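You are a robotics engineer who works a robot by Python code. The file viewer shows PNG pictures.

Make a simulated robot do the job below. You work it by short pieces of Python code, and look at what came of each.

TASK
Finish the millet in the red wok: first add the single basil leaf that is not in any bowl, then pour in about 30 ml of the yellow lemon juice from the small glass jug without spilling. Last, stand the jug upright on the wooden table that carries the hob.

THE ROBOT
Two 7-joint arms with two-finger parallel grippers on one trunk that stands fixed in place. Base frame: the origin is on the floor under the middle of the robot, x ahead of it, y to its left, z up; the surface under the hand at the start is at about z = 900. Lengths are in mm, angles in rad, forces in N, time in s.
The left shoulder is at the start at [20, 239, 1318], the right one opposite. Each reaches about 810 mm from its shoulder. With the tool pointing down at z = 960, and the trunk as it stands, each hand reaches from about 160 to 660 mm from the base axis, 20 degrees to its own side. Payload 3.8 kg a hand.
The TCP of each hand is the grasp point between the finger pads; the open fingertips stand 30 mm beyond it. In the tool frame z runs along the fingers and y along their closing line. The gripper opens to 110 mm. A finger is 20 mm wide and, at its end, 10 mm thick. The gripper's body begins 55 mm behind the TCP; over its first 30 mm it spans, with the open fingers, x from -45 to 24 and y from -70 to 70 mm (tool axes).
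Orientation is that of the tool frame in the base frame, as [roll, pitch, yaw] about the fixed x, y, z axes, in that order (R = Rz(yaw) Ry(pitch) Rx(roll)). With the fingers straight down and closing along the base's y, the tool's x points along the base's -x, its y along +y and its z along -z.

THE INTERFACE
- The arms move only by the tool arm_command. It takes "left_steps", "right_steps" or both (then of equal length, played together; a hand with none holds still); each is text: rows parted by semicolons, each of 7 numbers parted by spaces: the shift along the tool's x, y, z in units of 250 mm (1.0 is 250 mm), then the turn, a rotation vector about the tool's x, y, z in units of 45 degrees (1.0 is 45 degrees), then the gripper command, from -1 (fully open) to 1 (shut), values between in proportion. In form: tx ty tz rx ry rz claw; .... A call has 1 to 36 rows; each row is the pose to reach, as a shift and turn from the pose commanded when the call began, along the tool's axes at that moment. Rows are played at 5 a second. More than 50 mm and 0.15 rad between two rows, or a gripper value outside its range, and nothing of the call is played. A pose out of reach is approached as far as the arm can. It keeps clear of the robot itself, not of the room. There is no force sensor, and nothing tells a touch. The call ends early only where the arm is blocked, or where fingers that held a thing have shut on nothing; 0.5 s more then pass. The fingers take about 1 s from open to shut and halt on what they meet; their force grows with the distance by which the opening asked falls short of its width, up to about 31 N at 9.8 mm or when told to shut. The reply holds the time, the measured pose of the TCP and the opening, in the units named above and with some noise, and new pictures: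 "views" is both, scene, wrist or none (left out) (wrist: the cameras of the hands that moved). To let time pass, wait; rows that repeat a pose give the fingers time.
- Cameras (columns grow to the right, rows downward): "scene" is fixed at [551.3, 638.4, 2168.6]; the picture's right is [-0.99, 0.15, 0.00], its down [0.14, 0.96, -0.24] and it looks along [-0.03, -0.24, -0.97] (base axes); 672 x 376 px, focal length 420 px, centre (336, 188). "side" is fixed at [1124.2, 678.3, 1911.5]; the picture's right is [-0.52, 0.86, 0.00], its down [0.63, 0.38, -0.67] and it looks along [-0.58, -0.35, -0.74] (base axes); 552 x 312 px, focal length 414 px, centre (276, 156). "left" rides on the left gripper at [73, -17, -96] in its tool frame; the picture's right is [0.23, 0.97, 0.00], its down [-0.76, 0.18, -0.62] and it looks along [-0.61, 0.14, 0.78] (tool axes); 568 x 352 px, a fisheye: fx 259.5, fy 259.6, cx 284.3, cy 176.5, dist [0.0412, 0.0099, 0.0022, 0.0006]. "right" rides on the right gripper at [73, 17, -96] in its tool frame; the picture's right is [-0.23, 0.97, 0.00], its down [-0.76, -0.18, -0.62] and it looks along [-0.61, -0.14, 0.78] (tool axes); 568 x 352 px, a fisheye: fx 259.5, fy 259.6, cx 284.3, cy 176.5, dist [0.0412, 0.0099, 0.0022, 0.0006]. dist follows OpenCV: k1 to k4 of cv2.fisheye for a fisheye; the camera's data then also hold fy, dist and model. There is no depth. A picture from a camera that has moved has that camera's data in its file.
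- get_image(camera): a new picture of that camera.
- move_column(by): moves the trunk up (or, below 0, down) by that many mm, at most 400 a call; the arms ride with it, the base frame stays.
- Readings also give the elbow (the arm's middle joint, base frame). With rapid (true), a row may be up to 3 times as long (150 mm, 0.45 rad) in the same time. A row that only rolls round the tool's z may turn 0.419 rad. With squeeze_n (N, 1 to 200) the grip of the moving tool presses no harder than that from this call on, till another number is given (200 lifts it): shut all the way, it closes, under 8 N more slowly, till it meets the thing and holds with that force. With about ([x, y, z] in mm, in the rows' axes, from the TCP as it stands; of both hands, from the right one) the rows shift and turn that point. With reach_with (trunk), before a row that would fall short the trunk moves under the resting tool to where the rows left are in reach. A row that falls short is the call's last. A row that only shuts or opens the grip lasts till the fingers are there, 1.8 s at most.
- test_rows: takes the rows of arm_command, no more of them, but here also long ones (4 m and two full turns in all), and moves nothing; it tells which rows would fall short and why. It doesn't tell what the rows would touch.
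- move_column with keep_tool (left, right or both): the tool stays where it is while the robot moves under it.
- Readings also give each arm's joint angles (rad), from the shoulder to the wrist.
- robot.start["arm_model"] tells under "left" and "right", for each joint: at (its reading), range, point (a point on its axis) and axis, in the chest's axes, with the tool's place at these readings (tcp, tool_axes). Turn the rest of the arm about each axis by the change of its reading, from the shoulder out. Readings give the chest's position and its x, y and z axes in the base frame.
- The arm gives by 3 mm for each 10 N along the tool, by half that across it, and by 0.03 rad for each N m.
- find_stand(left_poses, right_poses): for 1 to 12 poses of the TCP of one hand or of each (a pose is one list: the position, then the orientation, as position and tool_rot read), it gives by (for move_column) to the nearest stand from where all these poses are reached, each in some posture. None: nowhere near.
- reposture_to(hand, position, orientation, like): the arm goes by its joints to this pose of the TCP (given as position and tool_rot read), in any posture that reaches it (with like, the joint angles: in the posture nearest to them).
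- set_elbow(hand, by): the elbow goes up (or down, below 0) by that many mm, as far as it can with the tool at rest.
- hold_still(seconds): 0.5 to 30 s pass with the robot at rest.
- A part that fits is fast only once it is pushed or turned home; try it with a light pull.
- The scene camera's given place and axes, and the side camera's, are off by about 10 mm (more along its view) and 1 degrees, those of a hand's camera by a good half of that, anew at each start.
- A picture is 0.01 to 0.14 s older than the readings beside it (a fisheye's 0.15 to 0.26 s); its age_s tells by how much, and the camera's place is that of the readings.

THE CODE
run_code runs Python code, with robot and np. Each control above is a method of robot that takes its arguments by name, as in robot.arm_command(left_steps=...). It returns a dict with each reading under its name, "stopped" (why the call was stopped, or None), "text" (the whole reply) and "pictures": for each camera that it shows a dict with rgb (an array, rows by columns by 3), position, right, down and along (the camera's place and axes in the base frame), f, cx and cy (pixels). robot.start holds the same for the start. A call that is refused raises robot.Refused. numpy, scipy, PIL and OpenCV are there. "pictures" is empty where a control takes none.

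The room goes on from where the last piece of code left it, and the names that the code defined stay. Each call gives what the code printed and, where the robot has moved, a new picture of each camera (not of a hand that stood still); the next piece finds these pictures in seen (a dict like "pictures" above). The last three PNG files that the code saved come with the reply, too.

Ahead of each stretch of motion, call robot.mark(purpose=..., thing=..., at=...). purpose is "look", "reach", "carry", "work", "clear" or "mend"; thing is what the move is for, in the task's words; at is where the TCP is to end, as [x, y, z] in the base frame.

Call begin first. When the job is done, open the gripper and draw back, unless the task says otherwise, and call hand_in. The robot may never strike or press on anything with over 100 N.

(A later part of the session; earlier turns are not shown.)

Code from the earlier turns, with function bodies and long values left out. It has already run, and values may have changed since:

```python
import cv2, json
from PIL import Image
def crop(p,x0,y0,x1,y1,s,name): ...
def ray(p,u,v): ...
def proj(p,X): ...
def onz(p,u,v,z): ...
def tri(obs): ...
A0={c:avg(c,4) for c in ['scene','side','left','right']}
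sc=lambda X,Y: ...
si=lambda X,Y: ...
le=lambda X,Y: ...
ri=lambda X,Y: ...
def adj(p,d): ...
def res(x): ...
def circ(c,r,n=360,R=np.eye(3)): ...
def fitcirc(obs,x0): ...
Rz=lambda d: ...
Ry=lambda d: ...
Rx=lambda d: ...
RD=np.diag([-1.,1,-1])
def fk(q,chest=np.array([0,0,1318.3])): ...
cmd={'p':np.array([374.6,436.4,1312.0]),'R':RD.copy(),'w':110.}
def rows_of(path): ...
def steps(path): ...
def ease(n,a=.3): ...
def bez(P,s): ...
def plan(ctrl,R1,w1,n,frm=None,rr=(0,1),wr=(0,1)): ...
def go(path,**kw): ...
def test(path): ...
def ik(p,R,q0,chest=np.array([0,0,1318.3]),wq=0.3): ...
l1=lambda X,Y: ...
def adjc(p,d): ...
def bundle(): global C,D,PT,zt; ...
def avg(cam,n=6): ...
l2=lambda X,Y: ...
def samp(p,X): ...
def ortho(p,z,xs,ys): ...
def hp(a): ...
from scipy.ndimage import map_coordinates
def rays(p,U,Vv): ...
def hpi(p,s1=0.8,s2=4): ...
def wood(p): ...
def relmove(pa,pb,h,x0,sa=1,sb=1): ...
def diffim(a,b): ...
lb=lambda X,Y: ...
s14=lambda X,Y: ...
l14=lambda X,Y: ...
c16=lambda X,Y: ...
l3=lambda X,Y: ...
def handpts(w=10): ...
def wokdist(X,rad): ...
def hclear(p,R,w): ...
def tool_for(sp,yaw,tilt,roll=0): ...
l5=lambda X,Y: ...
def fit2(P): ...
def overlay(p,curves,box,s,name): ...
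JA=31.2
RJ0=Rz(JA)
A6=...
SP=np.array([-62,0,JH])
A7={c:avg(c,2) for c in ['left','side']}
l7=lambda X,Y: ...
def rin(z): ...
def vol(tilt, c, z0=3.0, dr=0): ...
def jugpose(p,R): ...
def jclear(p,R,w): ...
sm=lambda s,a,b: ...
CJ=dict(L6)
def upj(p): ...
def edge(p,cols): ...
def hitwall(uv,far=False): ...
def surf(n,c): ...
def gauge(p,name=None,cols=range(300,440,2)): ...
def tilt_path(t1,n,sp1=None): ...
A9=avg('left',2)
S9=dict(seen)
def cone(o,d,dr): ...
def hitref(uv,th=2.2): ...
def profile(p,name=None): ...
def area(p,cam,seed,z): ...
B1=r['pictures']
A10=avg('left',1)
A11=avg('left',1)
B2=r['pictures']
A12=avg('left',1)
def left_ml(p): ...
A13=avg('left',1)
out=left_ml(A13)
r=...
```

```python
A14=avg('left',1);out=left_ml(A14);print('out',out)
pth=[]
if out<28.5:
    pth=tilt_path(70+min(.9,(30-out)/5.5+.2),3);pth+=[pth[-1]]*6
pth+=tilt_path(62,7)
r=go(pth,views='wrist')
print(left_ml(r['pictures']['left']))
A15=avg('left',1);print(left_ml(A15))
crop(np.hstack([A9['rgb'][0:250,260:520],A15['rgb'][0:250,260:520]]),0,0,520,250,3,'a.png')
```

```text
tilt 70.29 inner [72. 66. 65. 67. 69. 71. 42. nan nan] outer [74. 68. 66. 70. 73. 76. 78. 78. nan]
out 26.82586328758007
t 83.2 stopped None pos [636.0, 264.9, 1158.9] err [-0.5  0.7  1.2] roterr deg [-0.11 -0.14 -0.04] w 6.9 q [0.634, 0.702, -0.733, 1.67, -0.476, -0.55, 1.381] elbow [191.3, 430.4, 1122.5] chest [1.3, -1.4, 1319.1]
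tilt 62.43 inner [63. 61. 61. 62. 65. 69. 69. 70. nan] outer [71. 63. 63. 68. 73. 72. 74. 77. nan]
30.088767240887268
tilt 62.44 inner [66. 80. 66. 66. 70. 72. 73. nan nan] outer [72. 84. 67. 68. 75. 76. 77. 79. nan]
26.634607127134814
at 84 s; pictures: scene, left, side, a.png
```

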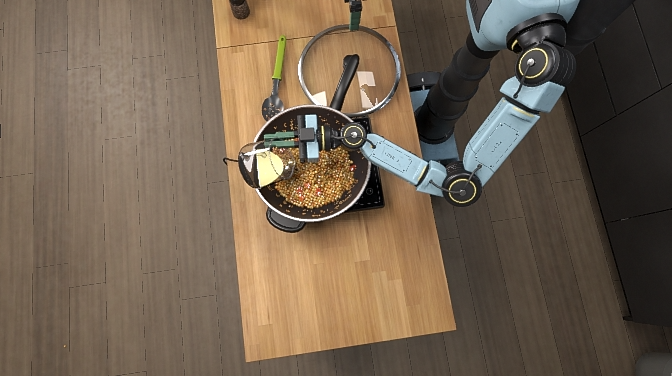

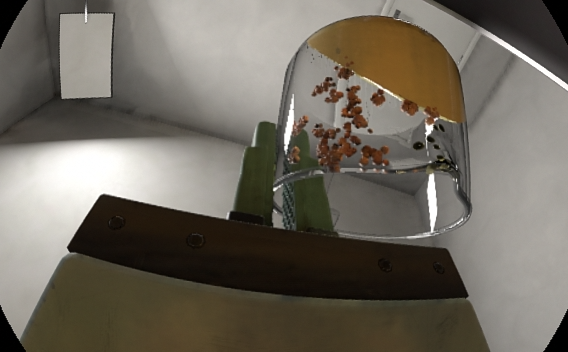

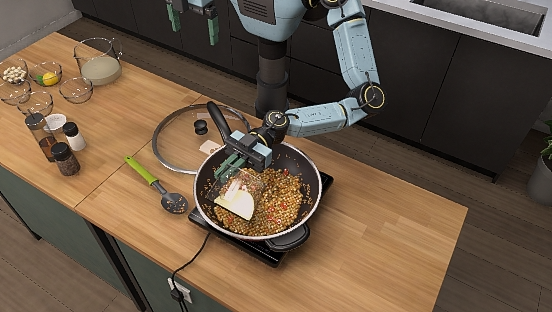

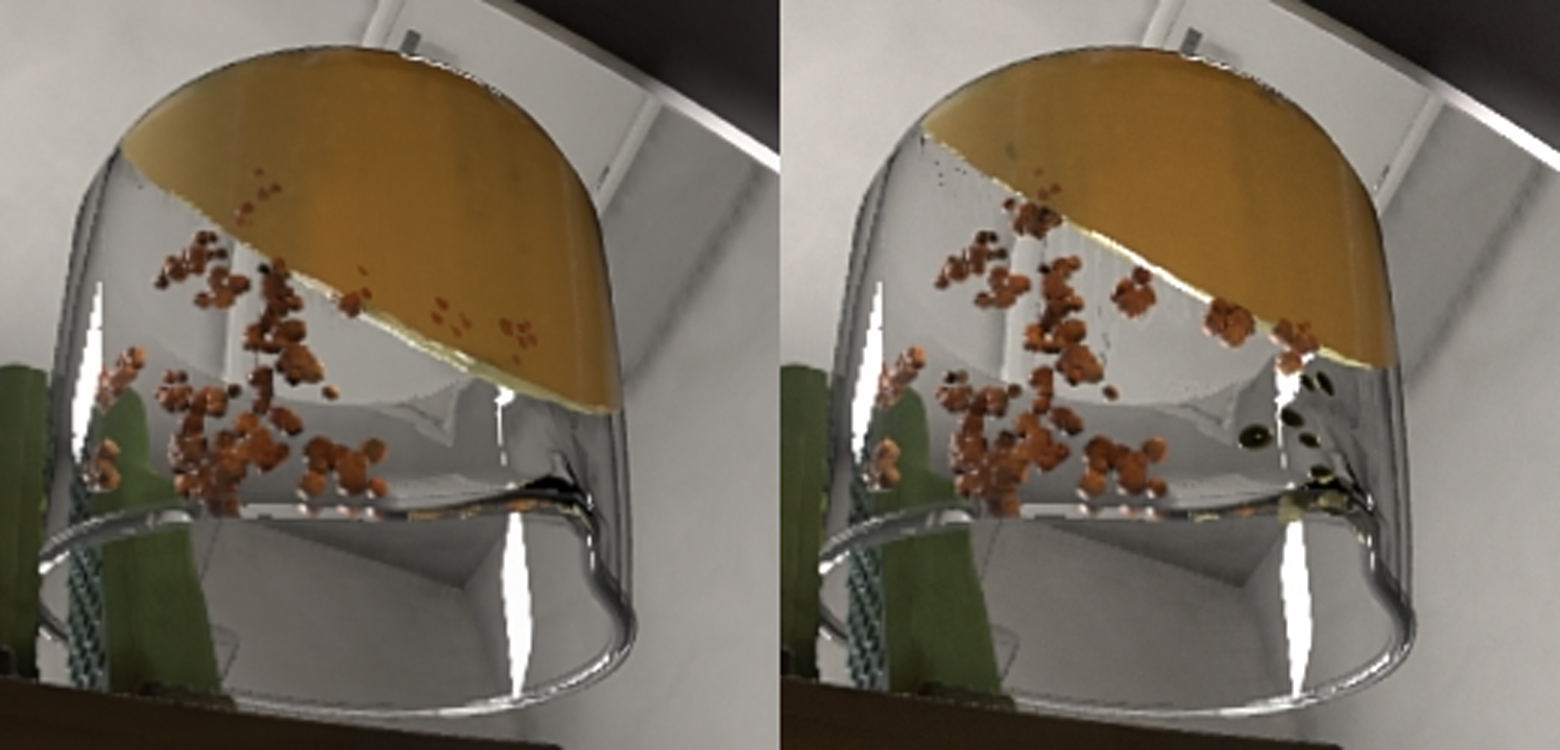

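```python
A16=avg('left',3);print(left_ml(A16))
t0,o0=profile(A9);t1,o1=profile(A16)
for j in(0,1):print(np.round([vol(t0,a)-vol(t1,b) for a,b in zip(o0[:,j],o1[:,j])],1))
sd=avg('side',1)
crop(np.hstack([S9['side']['rgb'][160:230,205:275],sd['rgb'][160:230,205:275]]),0,0,140,70,12,'b.png')
crop(np.hstack([A9['rgb'][0:250,260:520],A16['rgb'][0:250,260:520]]),0,0,520,250,3,'a.png')
```

```text
tilt 62.45 inner [68. 79. 66. 65. 67. 71. 73. nan nan] outer [72. 83. 68. 68. 74. 77. 77. 78. nan]
27.033159034342532
tilt 62.13 inner [ 86.  87.  89.  92.  98.  99.  99. 103.  nan] outer [ 94.  95.  95.  99. 102. 103. 104. 110.  73.]
tilt 62.45 inner [68. 79. 66. 65. 67. 71. 73. nan nan] outer [72. 83. 68. 68. 74. 77. 77. 78. nan]
[18.8  8.  23.7 27.1 30.4 27.6 26.6  nan  nan]
[22.5 11.5 26.9 31.3 28.3 26.5 27.4 31.7  nan]
at 89 s; pictures: b.png, a.png
```

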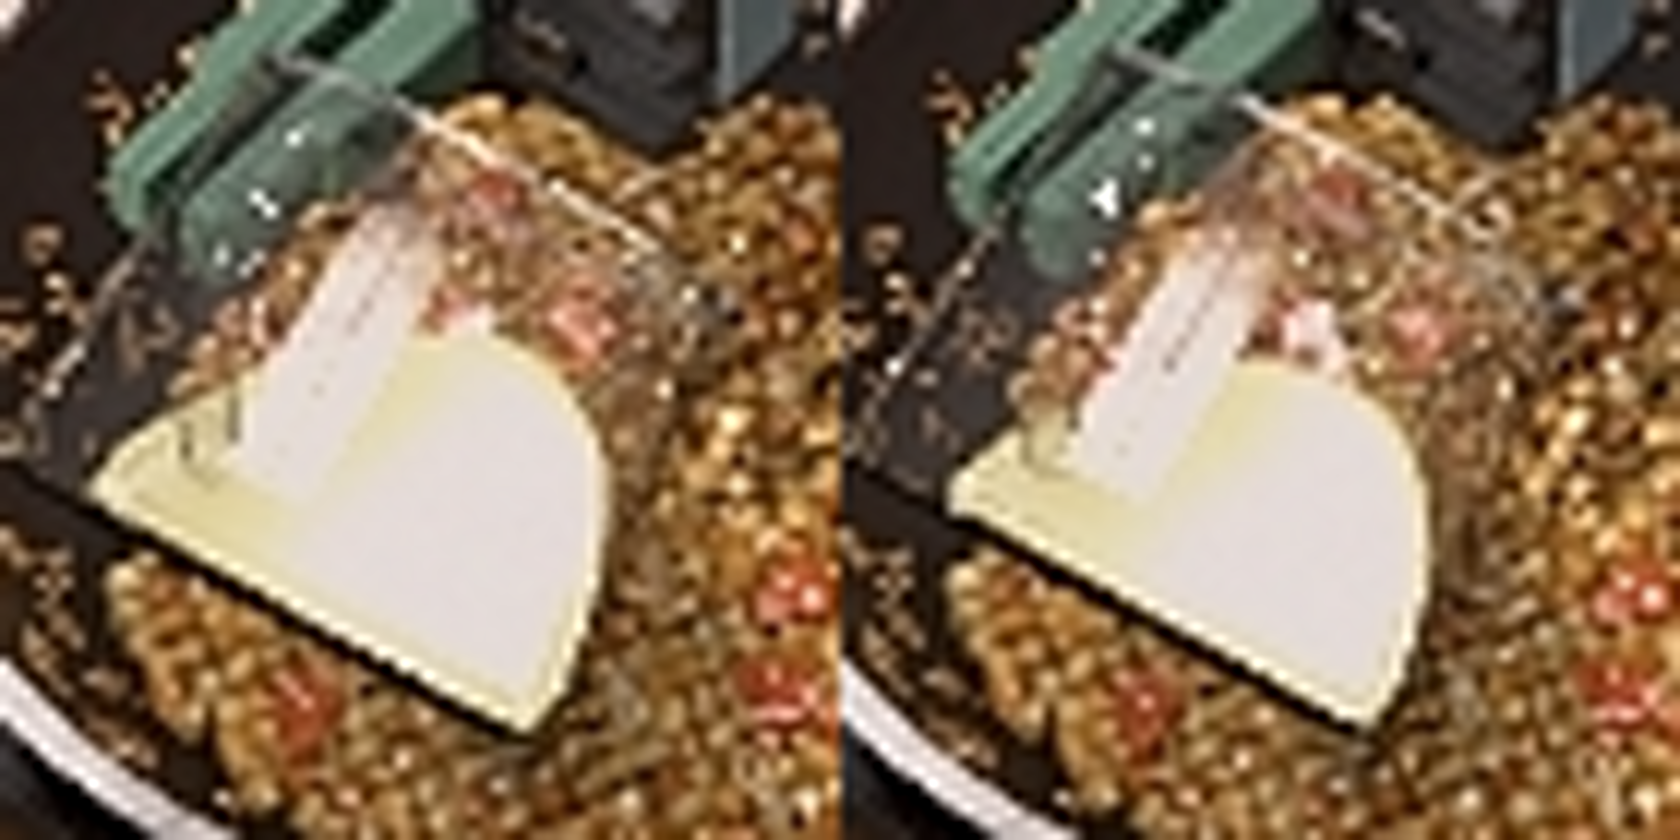

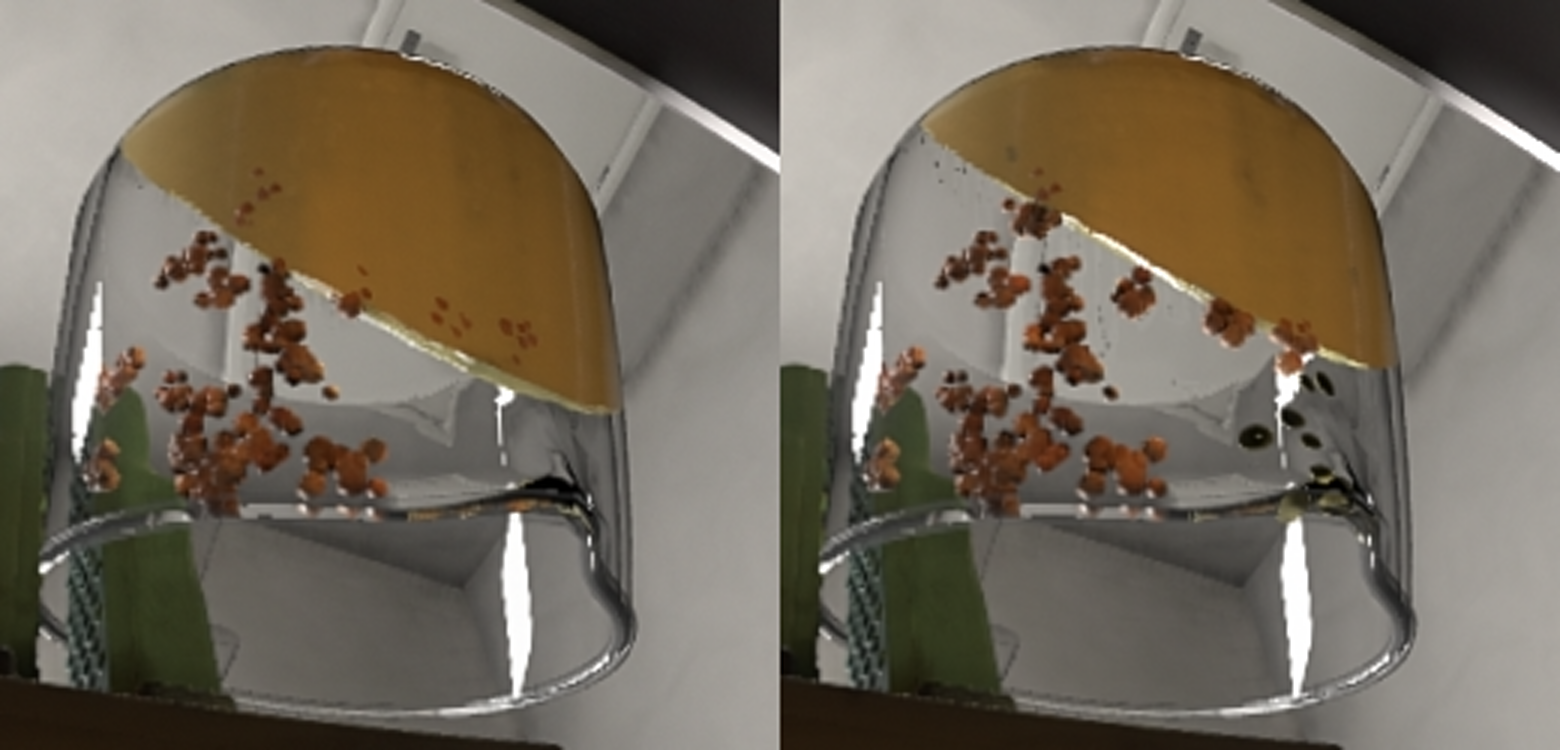

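```python
from scipy.interpolate import griddata
U,Vv=np.meshgrid(np.arange(292,466.5,1.),np.arange(16,175,1.));uv=np.c_[U.ravel(),Vv.ravel()]
X=hitref(uv);okk=np.abs(np.hypot(X[:,0],X[:,1])-rin(X[:,2]))<.01
az=np.degrees(np.arctan2(-X[:,1],-X[:,0]))
AZ,CC=np.meshgrid(np.arange(-30,75,.1),np.arange(-6,-24,-.05));n=upj(A9)
G=griddata(np.c_[az,X@n][okk],uv[okk],(AZ,CC));G=np.nan_to_num(G)
ims=[]
for p in(A9,A16):
    im=np.stack([map_coordinates(p['rgb'][...,i].astype(float),[G[...,1]-.5,G[...,0]-.5],order=3) for i in range(3)],-1).clip(0,255).astype(np.uint8).copy()
    for c in range(-22,-7,2):
        y=int((-6-c)/.05);im[y,::4]=(0,0,255);cv2.putText(im,'%d:%.0f'%(c,vol(62.13,c)),(2,y),0,.5,(255,255,255))
    ims.append(im)
Image.fromarray(np.vstack(ims)).resize((1575,1080)).save('a.png')
sd=avg('side',3);sc2=avg('scene',3)
xs=np.arange(600,720,.2);ys=np.arange(250,380,.2)
out=[]
for cam,pp in(('side',(S9['side'],sd)),('scene',(S9['scene'],sc2))):
    row=[]
    for p,z in zip(pp,(1111.5,1107.5)):
        q=dict(C[cam]);q['rgb']=p['rgb'];row.append(ortho(q,z,xs,ys))
    out.append(np.hstack(row))
Image.fromarray(np.vstack(out).clip(0,255).astype(np.uint8)).save('b.png')
```

```text
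at 94 s; pictures: a.png, b.png
```

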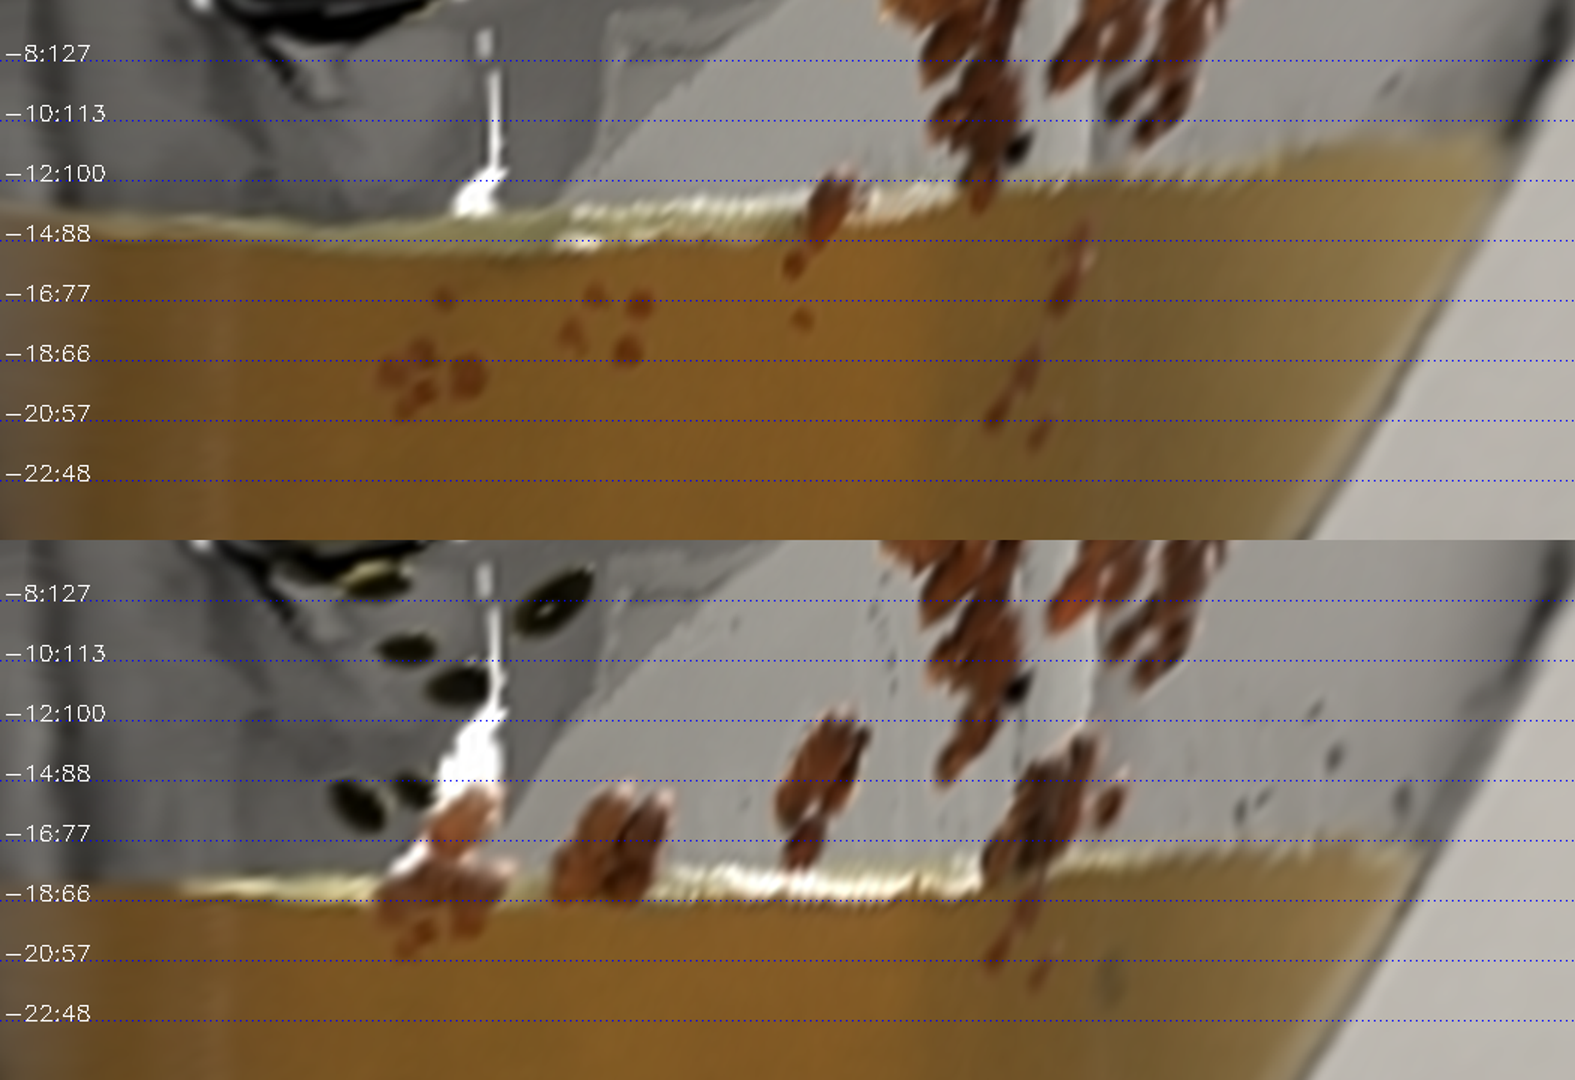

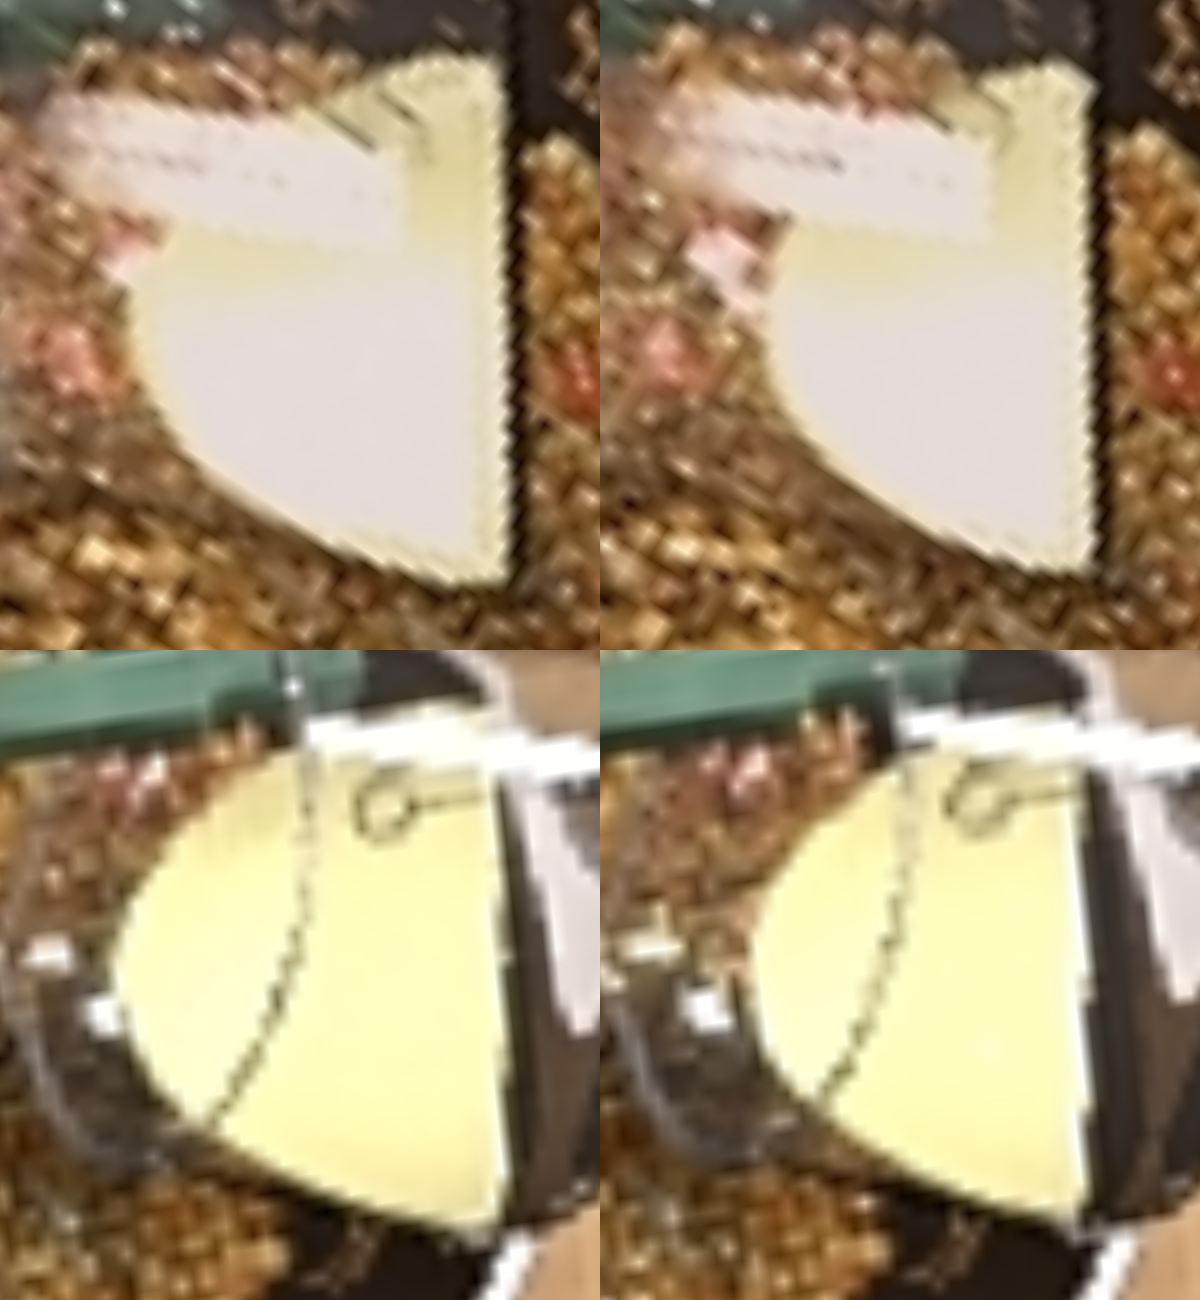

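```python
JE=np.array([548.,668.,900.]);spE=JE+RJ0@SP
n=36;E=np.r_[np.zeros(7),ease(29)]
p6=[]
for i,s in enumerate(E):
    t=(i+1)/n;k=sm(t,0,.5)
    sp=bez([[600,315,1172],[590,340,1195],[525,540,1235],spE+[0,0,170],spE+[0,0,18]],s)-[0,0,60*(1-k)**1.15]
    p6.append(tool_for(sp,JA*sm(s,.05,.85),62*(1-k)))
print([hclear(*a) for a in p6]);print([jclear(*a) for a in p6],steps(p6))
pe=tool_for(spE,JA,0)
tt=robot.test_rows(left_steps=rows_of(p6))['text'];print(tt)
if 'every row' in tt and min(jclear(*a) for a in p6)>25 and min(hclear(*a) for a in p6)>25:
    robot.mark(purpose='carry',thing='small glass jug',at=pe[0].round(0).tolist())
    r=go(p6)
    if r['stopped'] is None:
        r=go(plan([pe[0]+[0,0,-0.3]],pe[1],0,5))
```

```text
[33, 35, 39, 44, 50, 58, 65, 74, 82, 91, 96, 99, 100, 102, 104, 106, 107, 104, 90, 74, 73, 92, 92, 97, 103, 111, 106, 96, 86, 78, 74, 66, 65, 65, 65, 65]
[35, 35, 35, 36, 36, 36, 37, 38, 37, 36, 37, 39, 35, 36, 38, 37, 37, 38, 39, 37, 36, 42, 49, 63, 79, 74, 89, 104, 117, 129, 126, 128, 129, 130, 130, 130] (np.float64(27.54076959624981), 0.08980425273293195)
every row is in reach
t 104.8 stopped None pos [570.4, 622.5, 998.7] err [-0.1  0.3 -0.1] roterr deg [ 0.04  0.12 -0.01] w 6.8 q [1.009, 0.944, -1.004, 0.763, 1.185, -0.885, 0.358] elbow [207.3, 484.3, 1218.4] chest [1.3, -1.3, 1319.3]
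t 106.2 stopped None pos [570.4, 622.6, 982.3] err [-0.1  0.4  1.8] roterr deg [ 0.17  0.28 -0.01] w 6.8 q [0.995, 0.908, -0.997, 0.698, 1.19, -0.852, 0.323] elbow [216.1, 479.0, 1213.5] chest [1.0, -1.7, 1319.3]
at 106 s; pictures: scene, left, side
```

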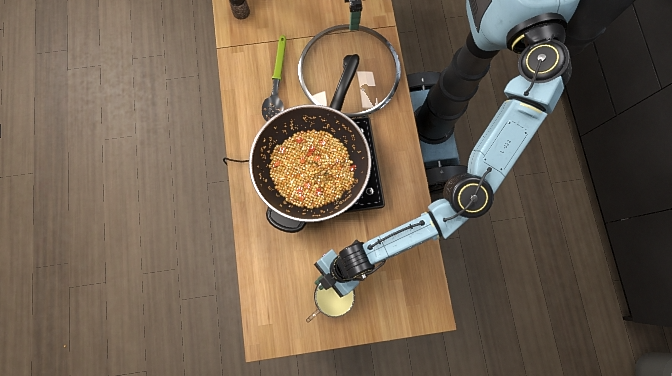

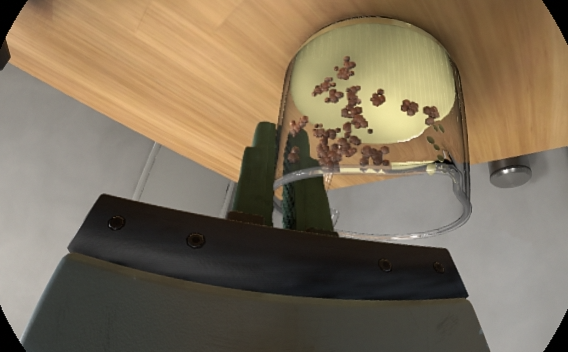

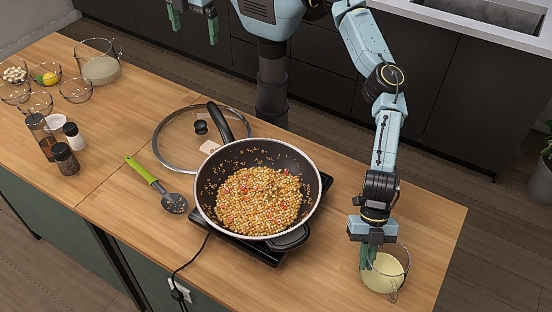

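```python
A17=avg('left',3)
def level(p):
    a=p['rgb'].astype(float);g=(a[...,1]-a[...,0])/(a[...,1]+a[...,0]);res=[]
    n=upj(p);caz=np.arctan2(CJ['position'][1],CJ['position'][0])
    for nm,angs in(('near',np.radians(np.arange(-30,12,1.))),('far',np.pi+np.radians(np.arange(-35,5,1.)))):
        zs=np.arange(5,22,.05);prof=[]
        for z in zs:
            uv=proj(CJ,np.c_[rin(z)*np.cos(caz+angs),rin(z)*np.sin(caz+angs),np.full(len(angs),z)])-.5
            prof.append(np.median(map_coordinates(g if nm=='near' else a[...,1],[uv[:,1],uv[:,0]],order=1)))
        d=np.gradient(cv2.GaussianBlur(np.array(prof)[None],(0,0),10)[0]);res.append(round(zs[np.argmax(d if nm=='near' else -d)],2))
    return res
for p in(A6['left'],A7['left'],A17):l=level(p);print(l,vol(0,np.mean(l)))
crop(np.hstack([A6['left']['rgb'][0:200,270:480],A17['rgb'][0:200,270:480]]),0,0,420,200,4,'a.png')
```

```text
code39:4: RuntimeWarning: invalid value encountered in divide
  a=p['rgb'].astype(float);g=(a[...,1]-a[...,0])/(a[...,1]+a[...,0]);res=[]
[np.float64(6.4), np.float64(7.95)] 44.141082294125255
[np.float64(6.1), np.float64(14.45)] 76.29516309687243
[np.float64(6.2), np.float64(10.2)] 55.66071142258552
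at 110 s; pictures: a.png
```

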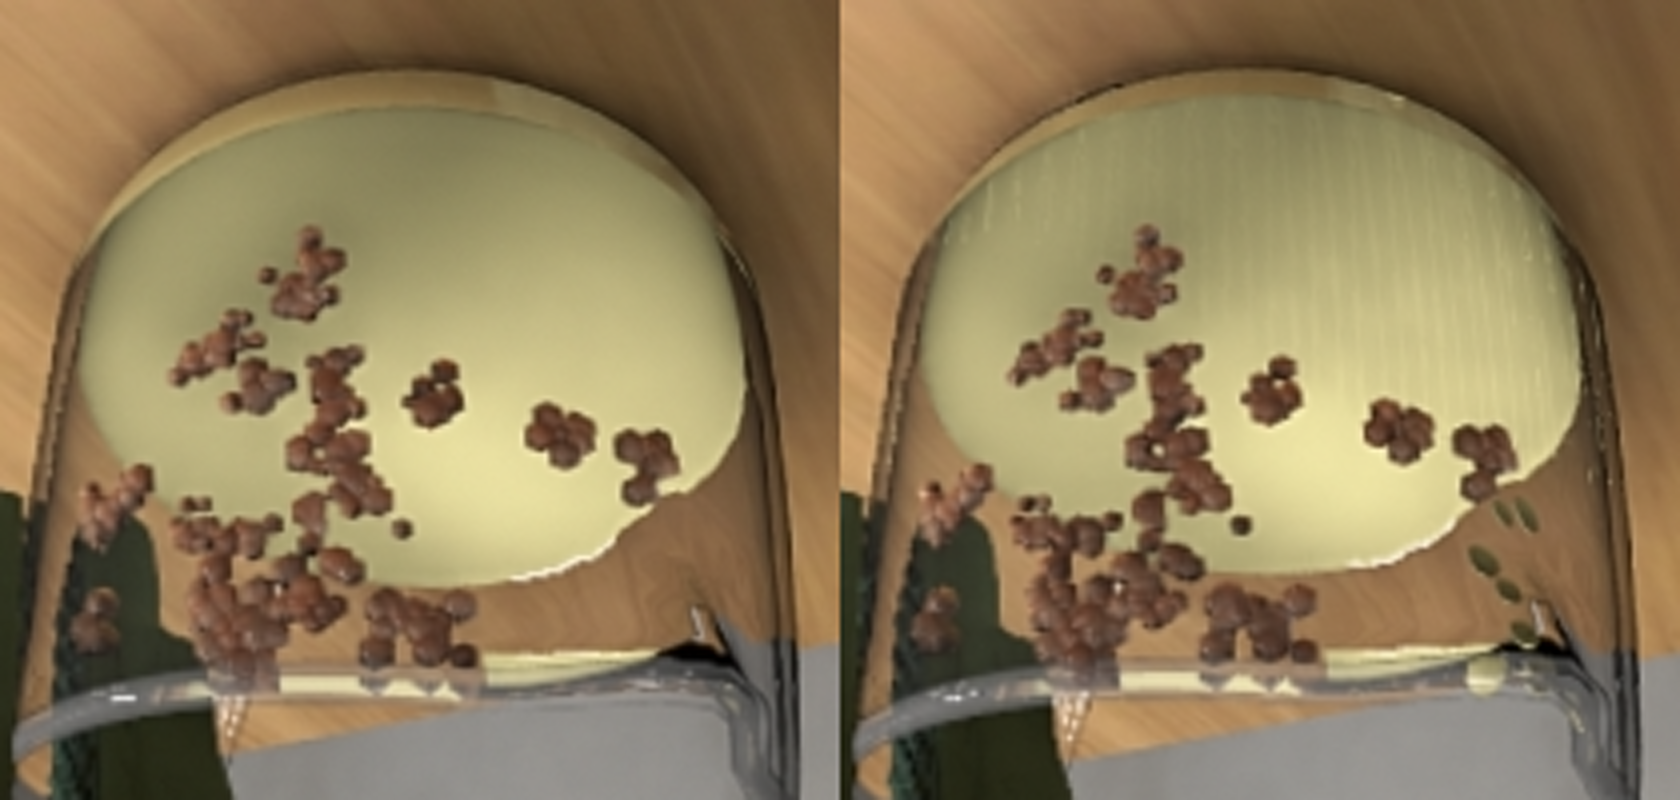

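```python
for far,(a,b) in((False,((400,105),(400,94))),(True,((420,586),(420,574)))):
    z=hitwall(np.array([[270+a[0]/4,a[1]/4],[270+b[0]/4,b[1]/4]]),far)[:,2];print(z.round(2),round(vol(0,z[0])-vol(0,z[1]),1),'ml')
p0,R0=cmd['p'],cmd['R'];pend=np.array([455,580,1140.])
p7=[(p0,R0,30)]+plan([p0-70*R0[:,2],p0-130*R0[:,2],pend],Rz(JA)@Ry(-20)@RD,70,14,frm=(p0,R0,30),rr=(.4,1),wr=(.4,1))
tt=robot.test_rows(left_steps=rows_of(p7))['text'];print(tt,min(hclear(*a) for a in p7))
if 'every row' in tt:
    robot.mark(purpose='clear',thing='small glass jug',at=pend.tolist())
    r=go(p7)
    AF={c:avg(c,2) for c in['scene','side','right']}
    crop(np.hstack([AF['scene']['rgb'][:,200:480],diffim(AF['scene'],A0['scene'])[:,200:480]]),0,0,560,376,3,'a.png')
    crop(np.vstack([AF['side']['rgb'],diffim(AF['side'],A0['side'])]),0,0,552,624,2.5,'b.png')
    crop(AF['right'],340,0,568,200,6,'c.png')
```

```text
[14.  11.7] 22.7 ml
[13.7  10.52] 34.1 ml
every row is in reach 63
t 118.5 stopped None pos [455.8, 580.4, 1139.1] err [ 0.8  0.4 -0.9] roterr deg [0.09 0.12 0.17] w 71.1 q [1.072, 1.382, -0.977, 1.529, 1.26, -1.395, 0.67] elbow [100.3, 549.7, 1290.4] chest [1.0, -1.5, 1319.0]
at 120 s; pictures: scene, left, side, a.png, b.png, c.png
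```

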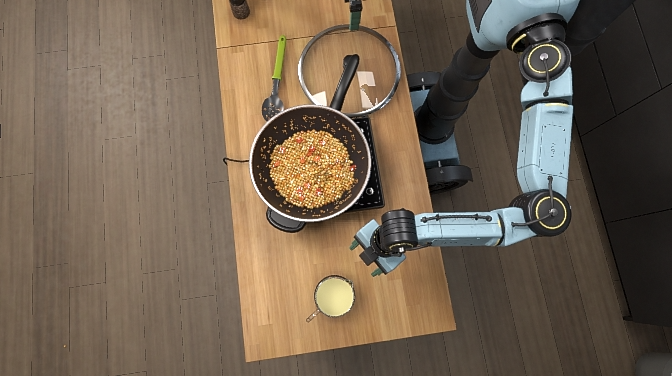

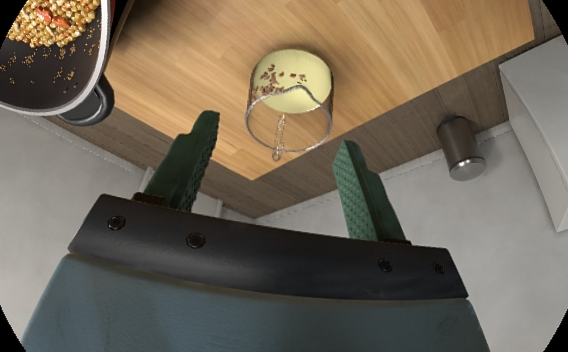

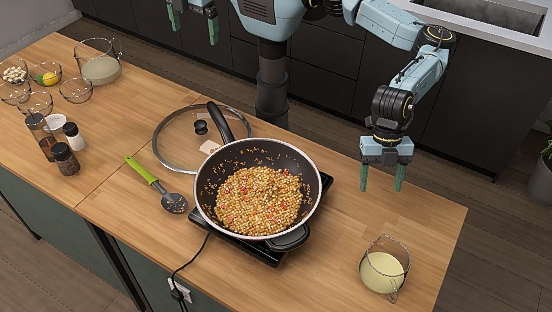

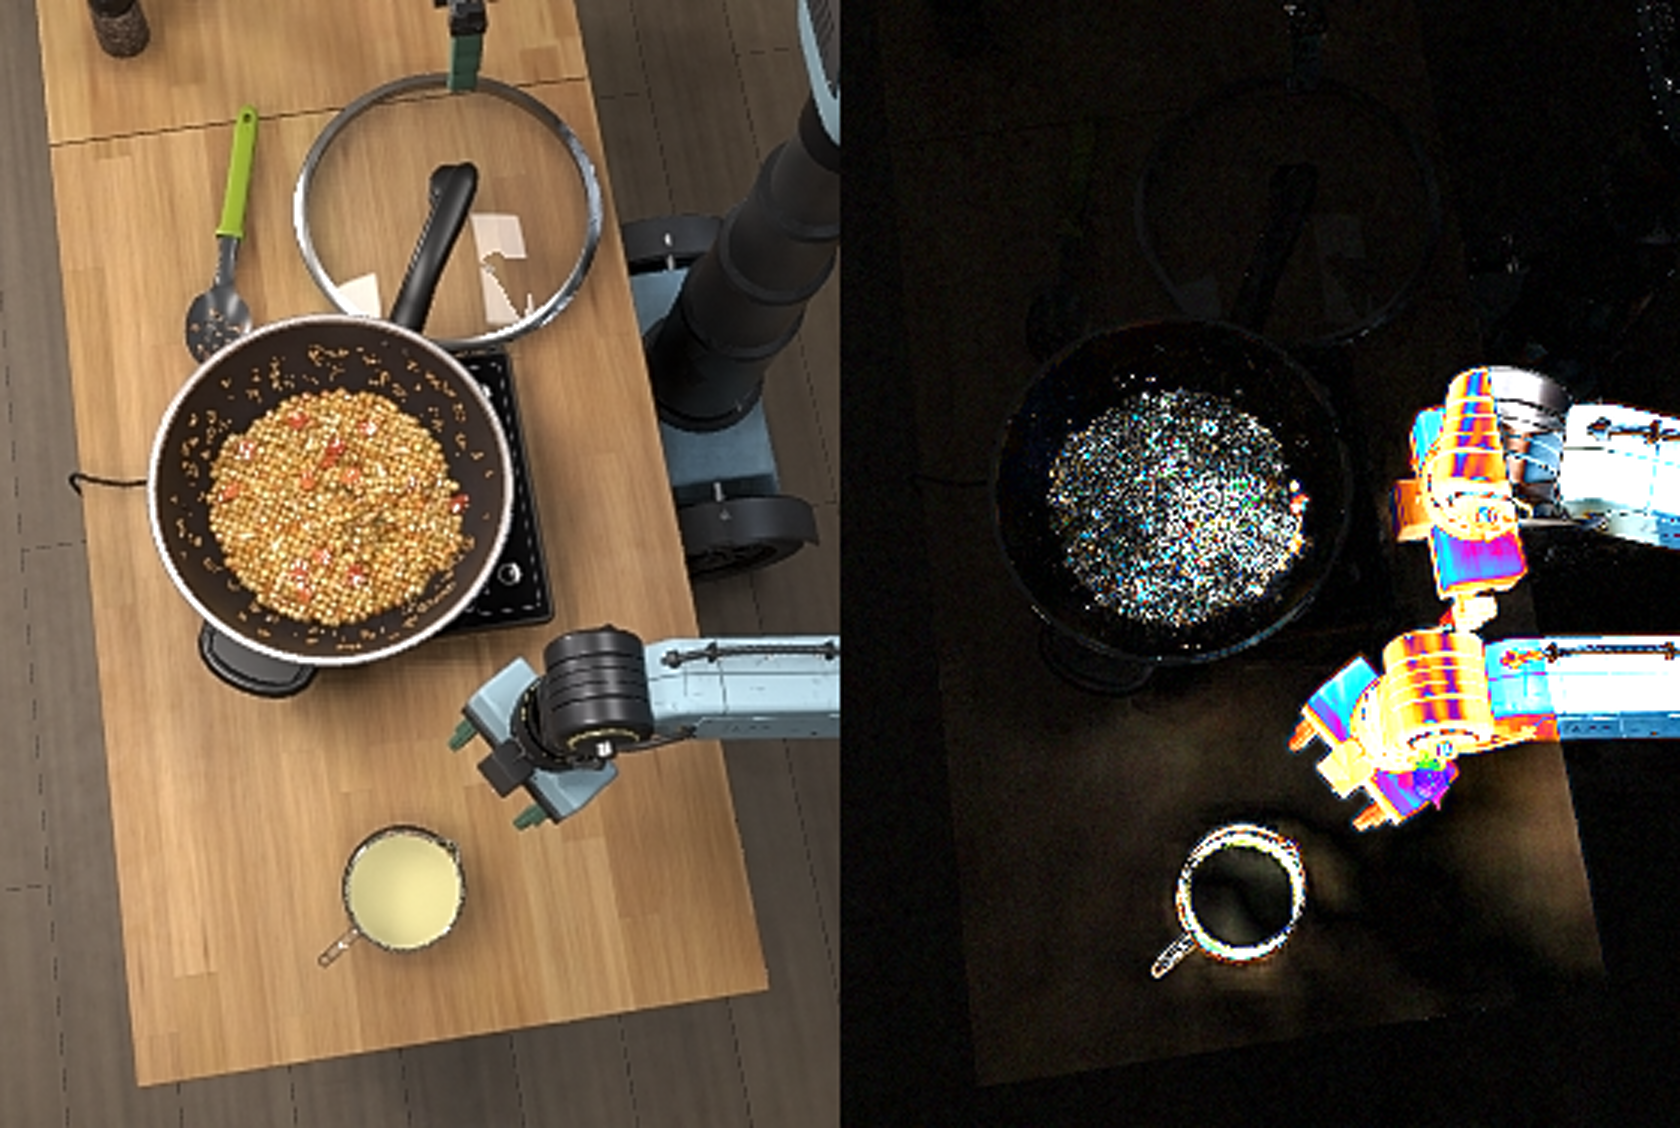

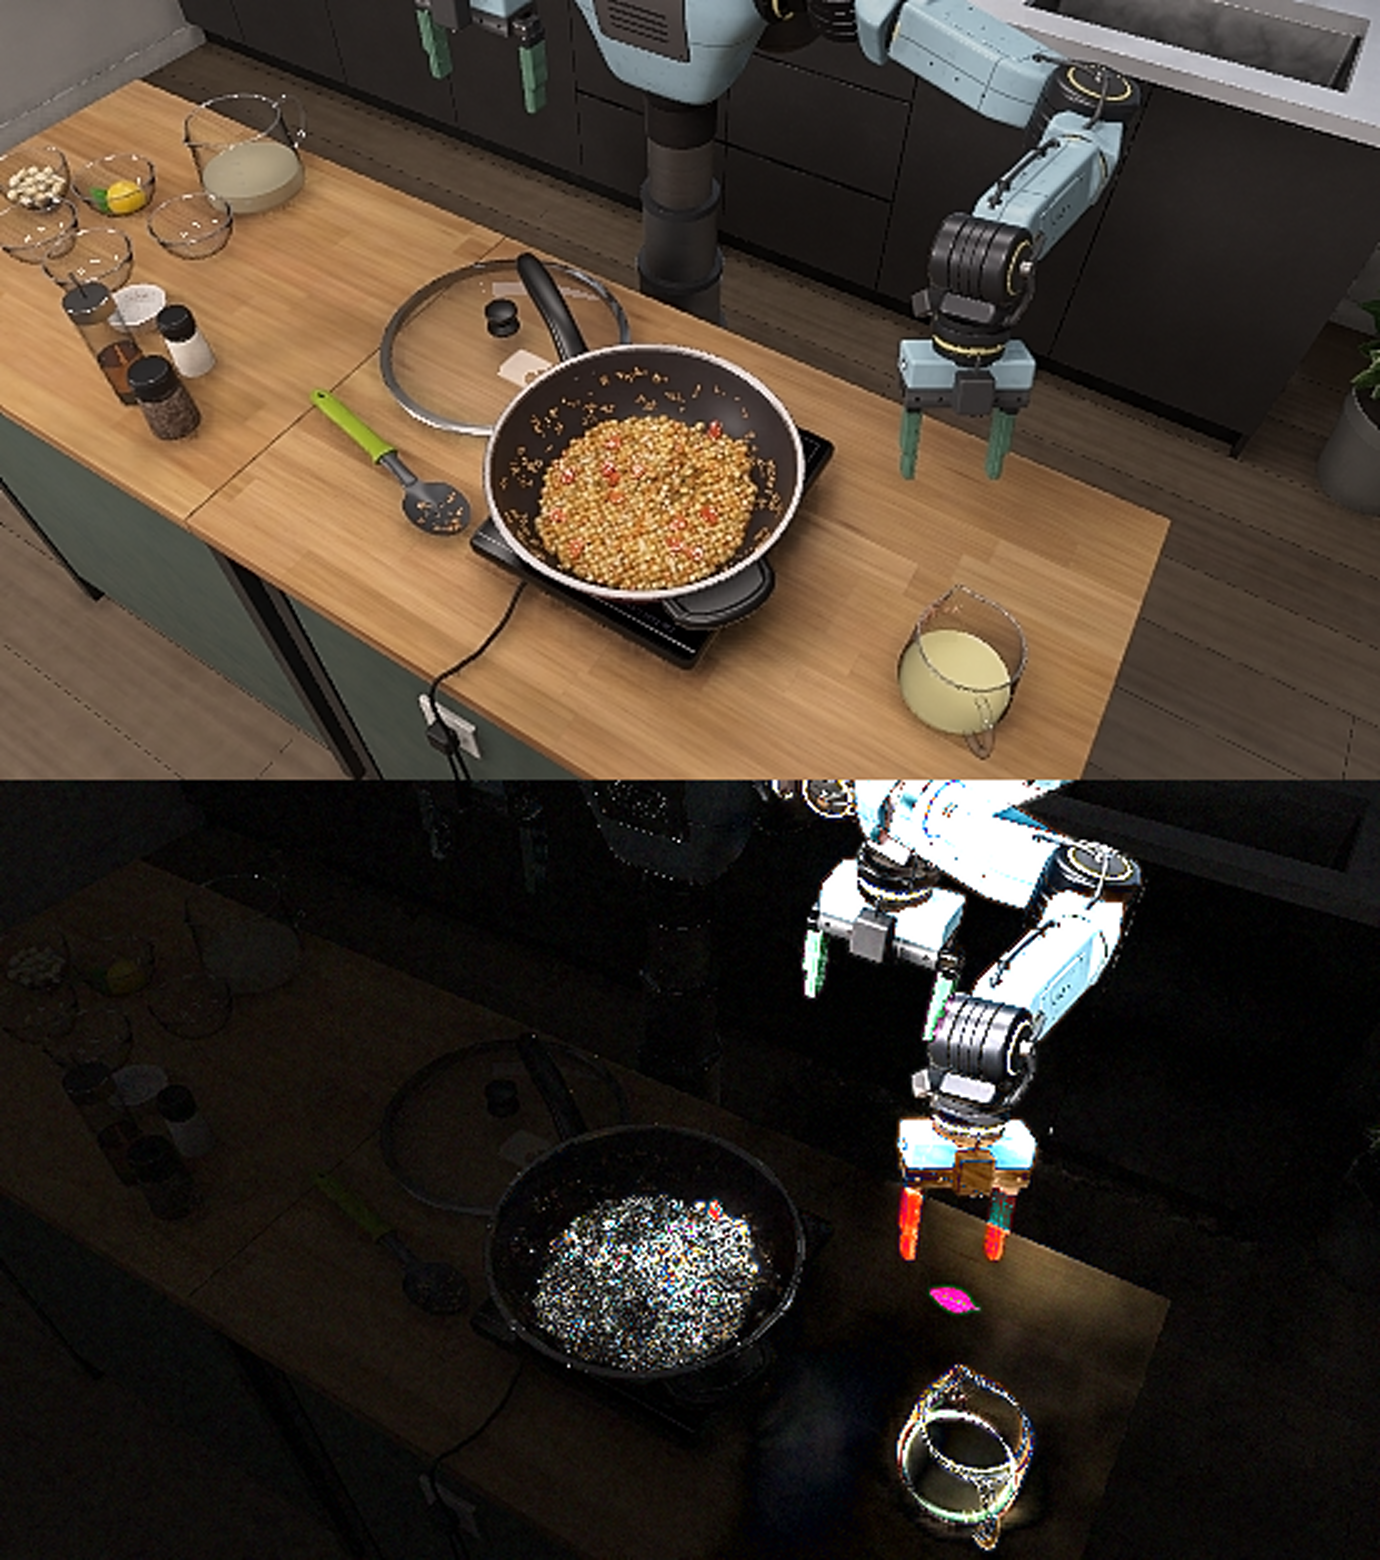

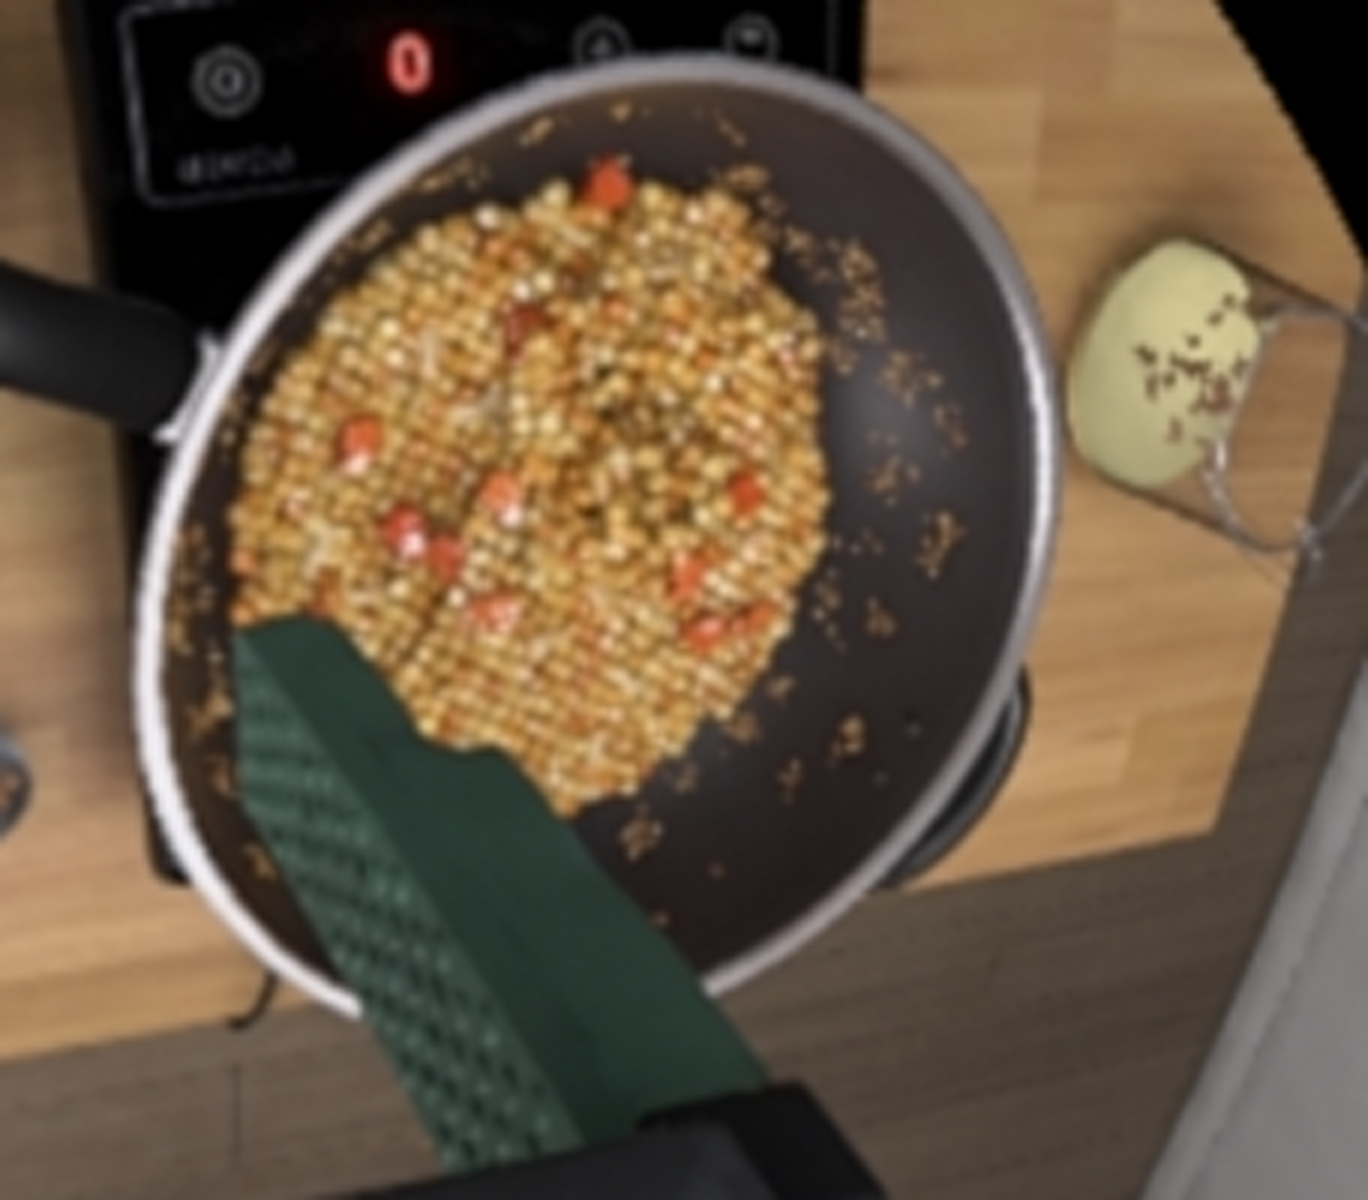

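Request:
hand_in()

```text
Handed in.
```

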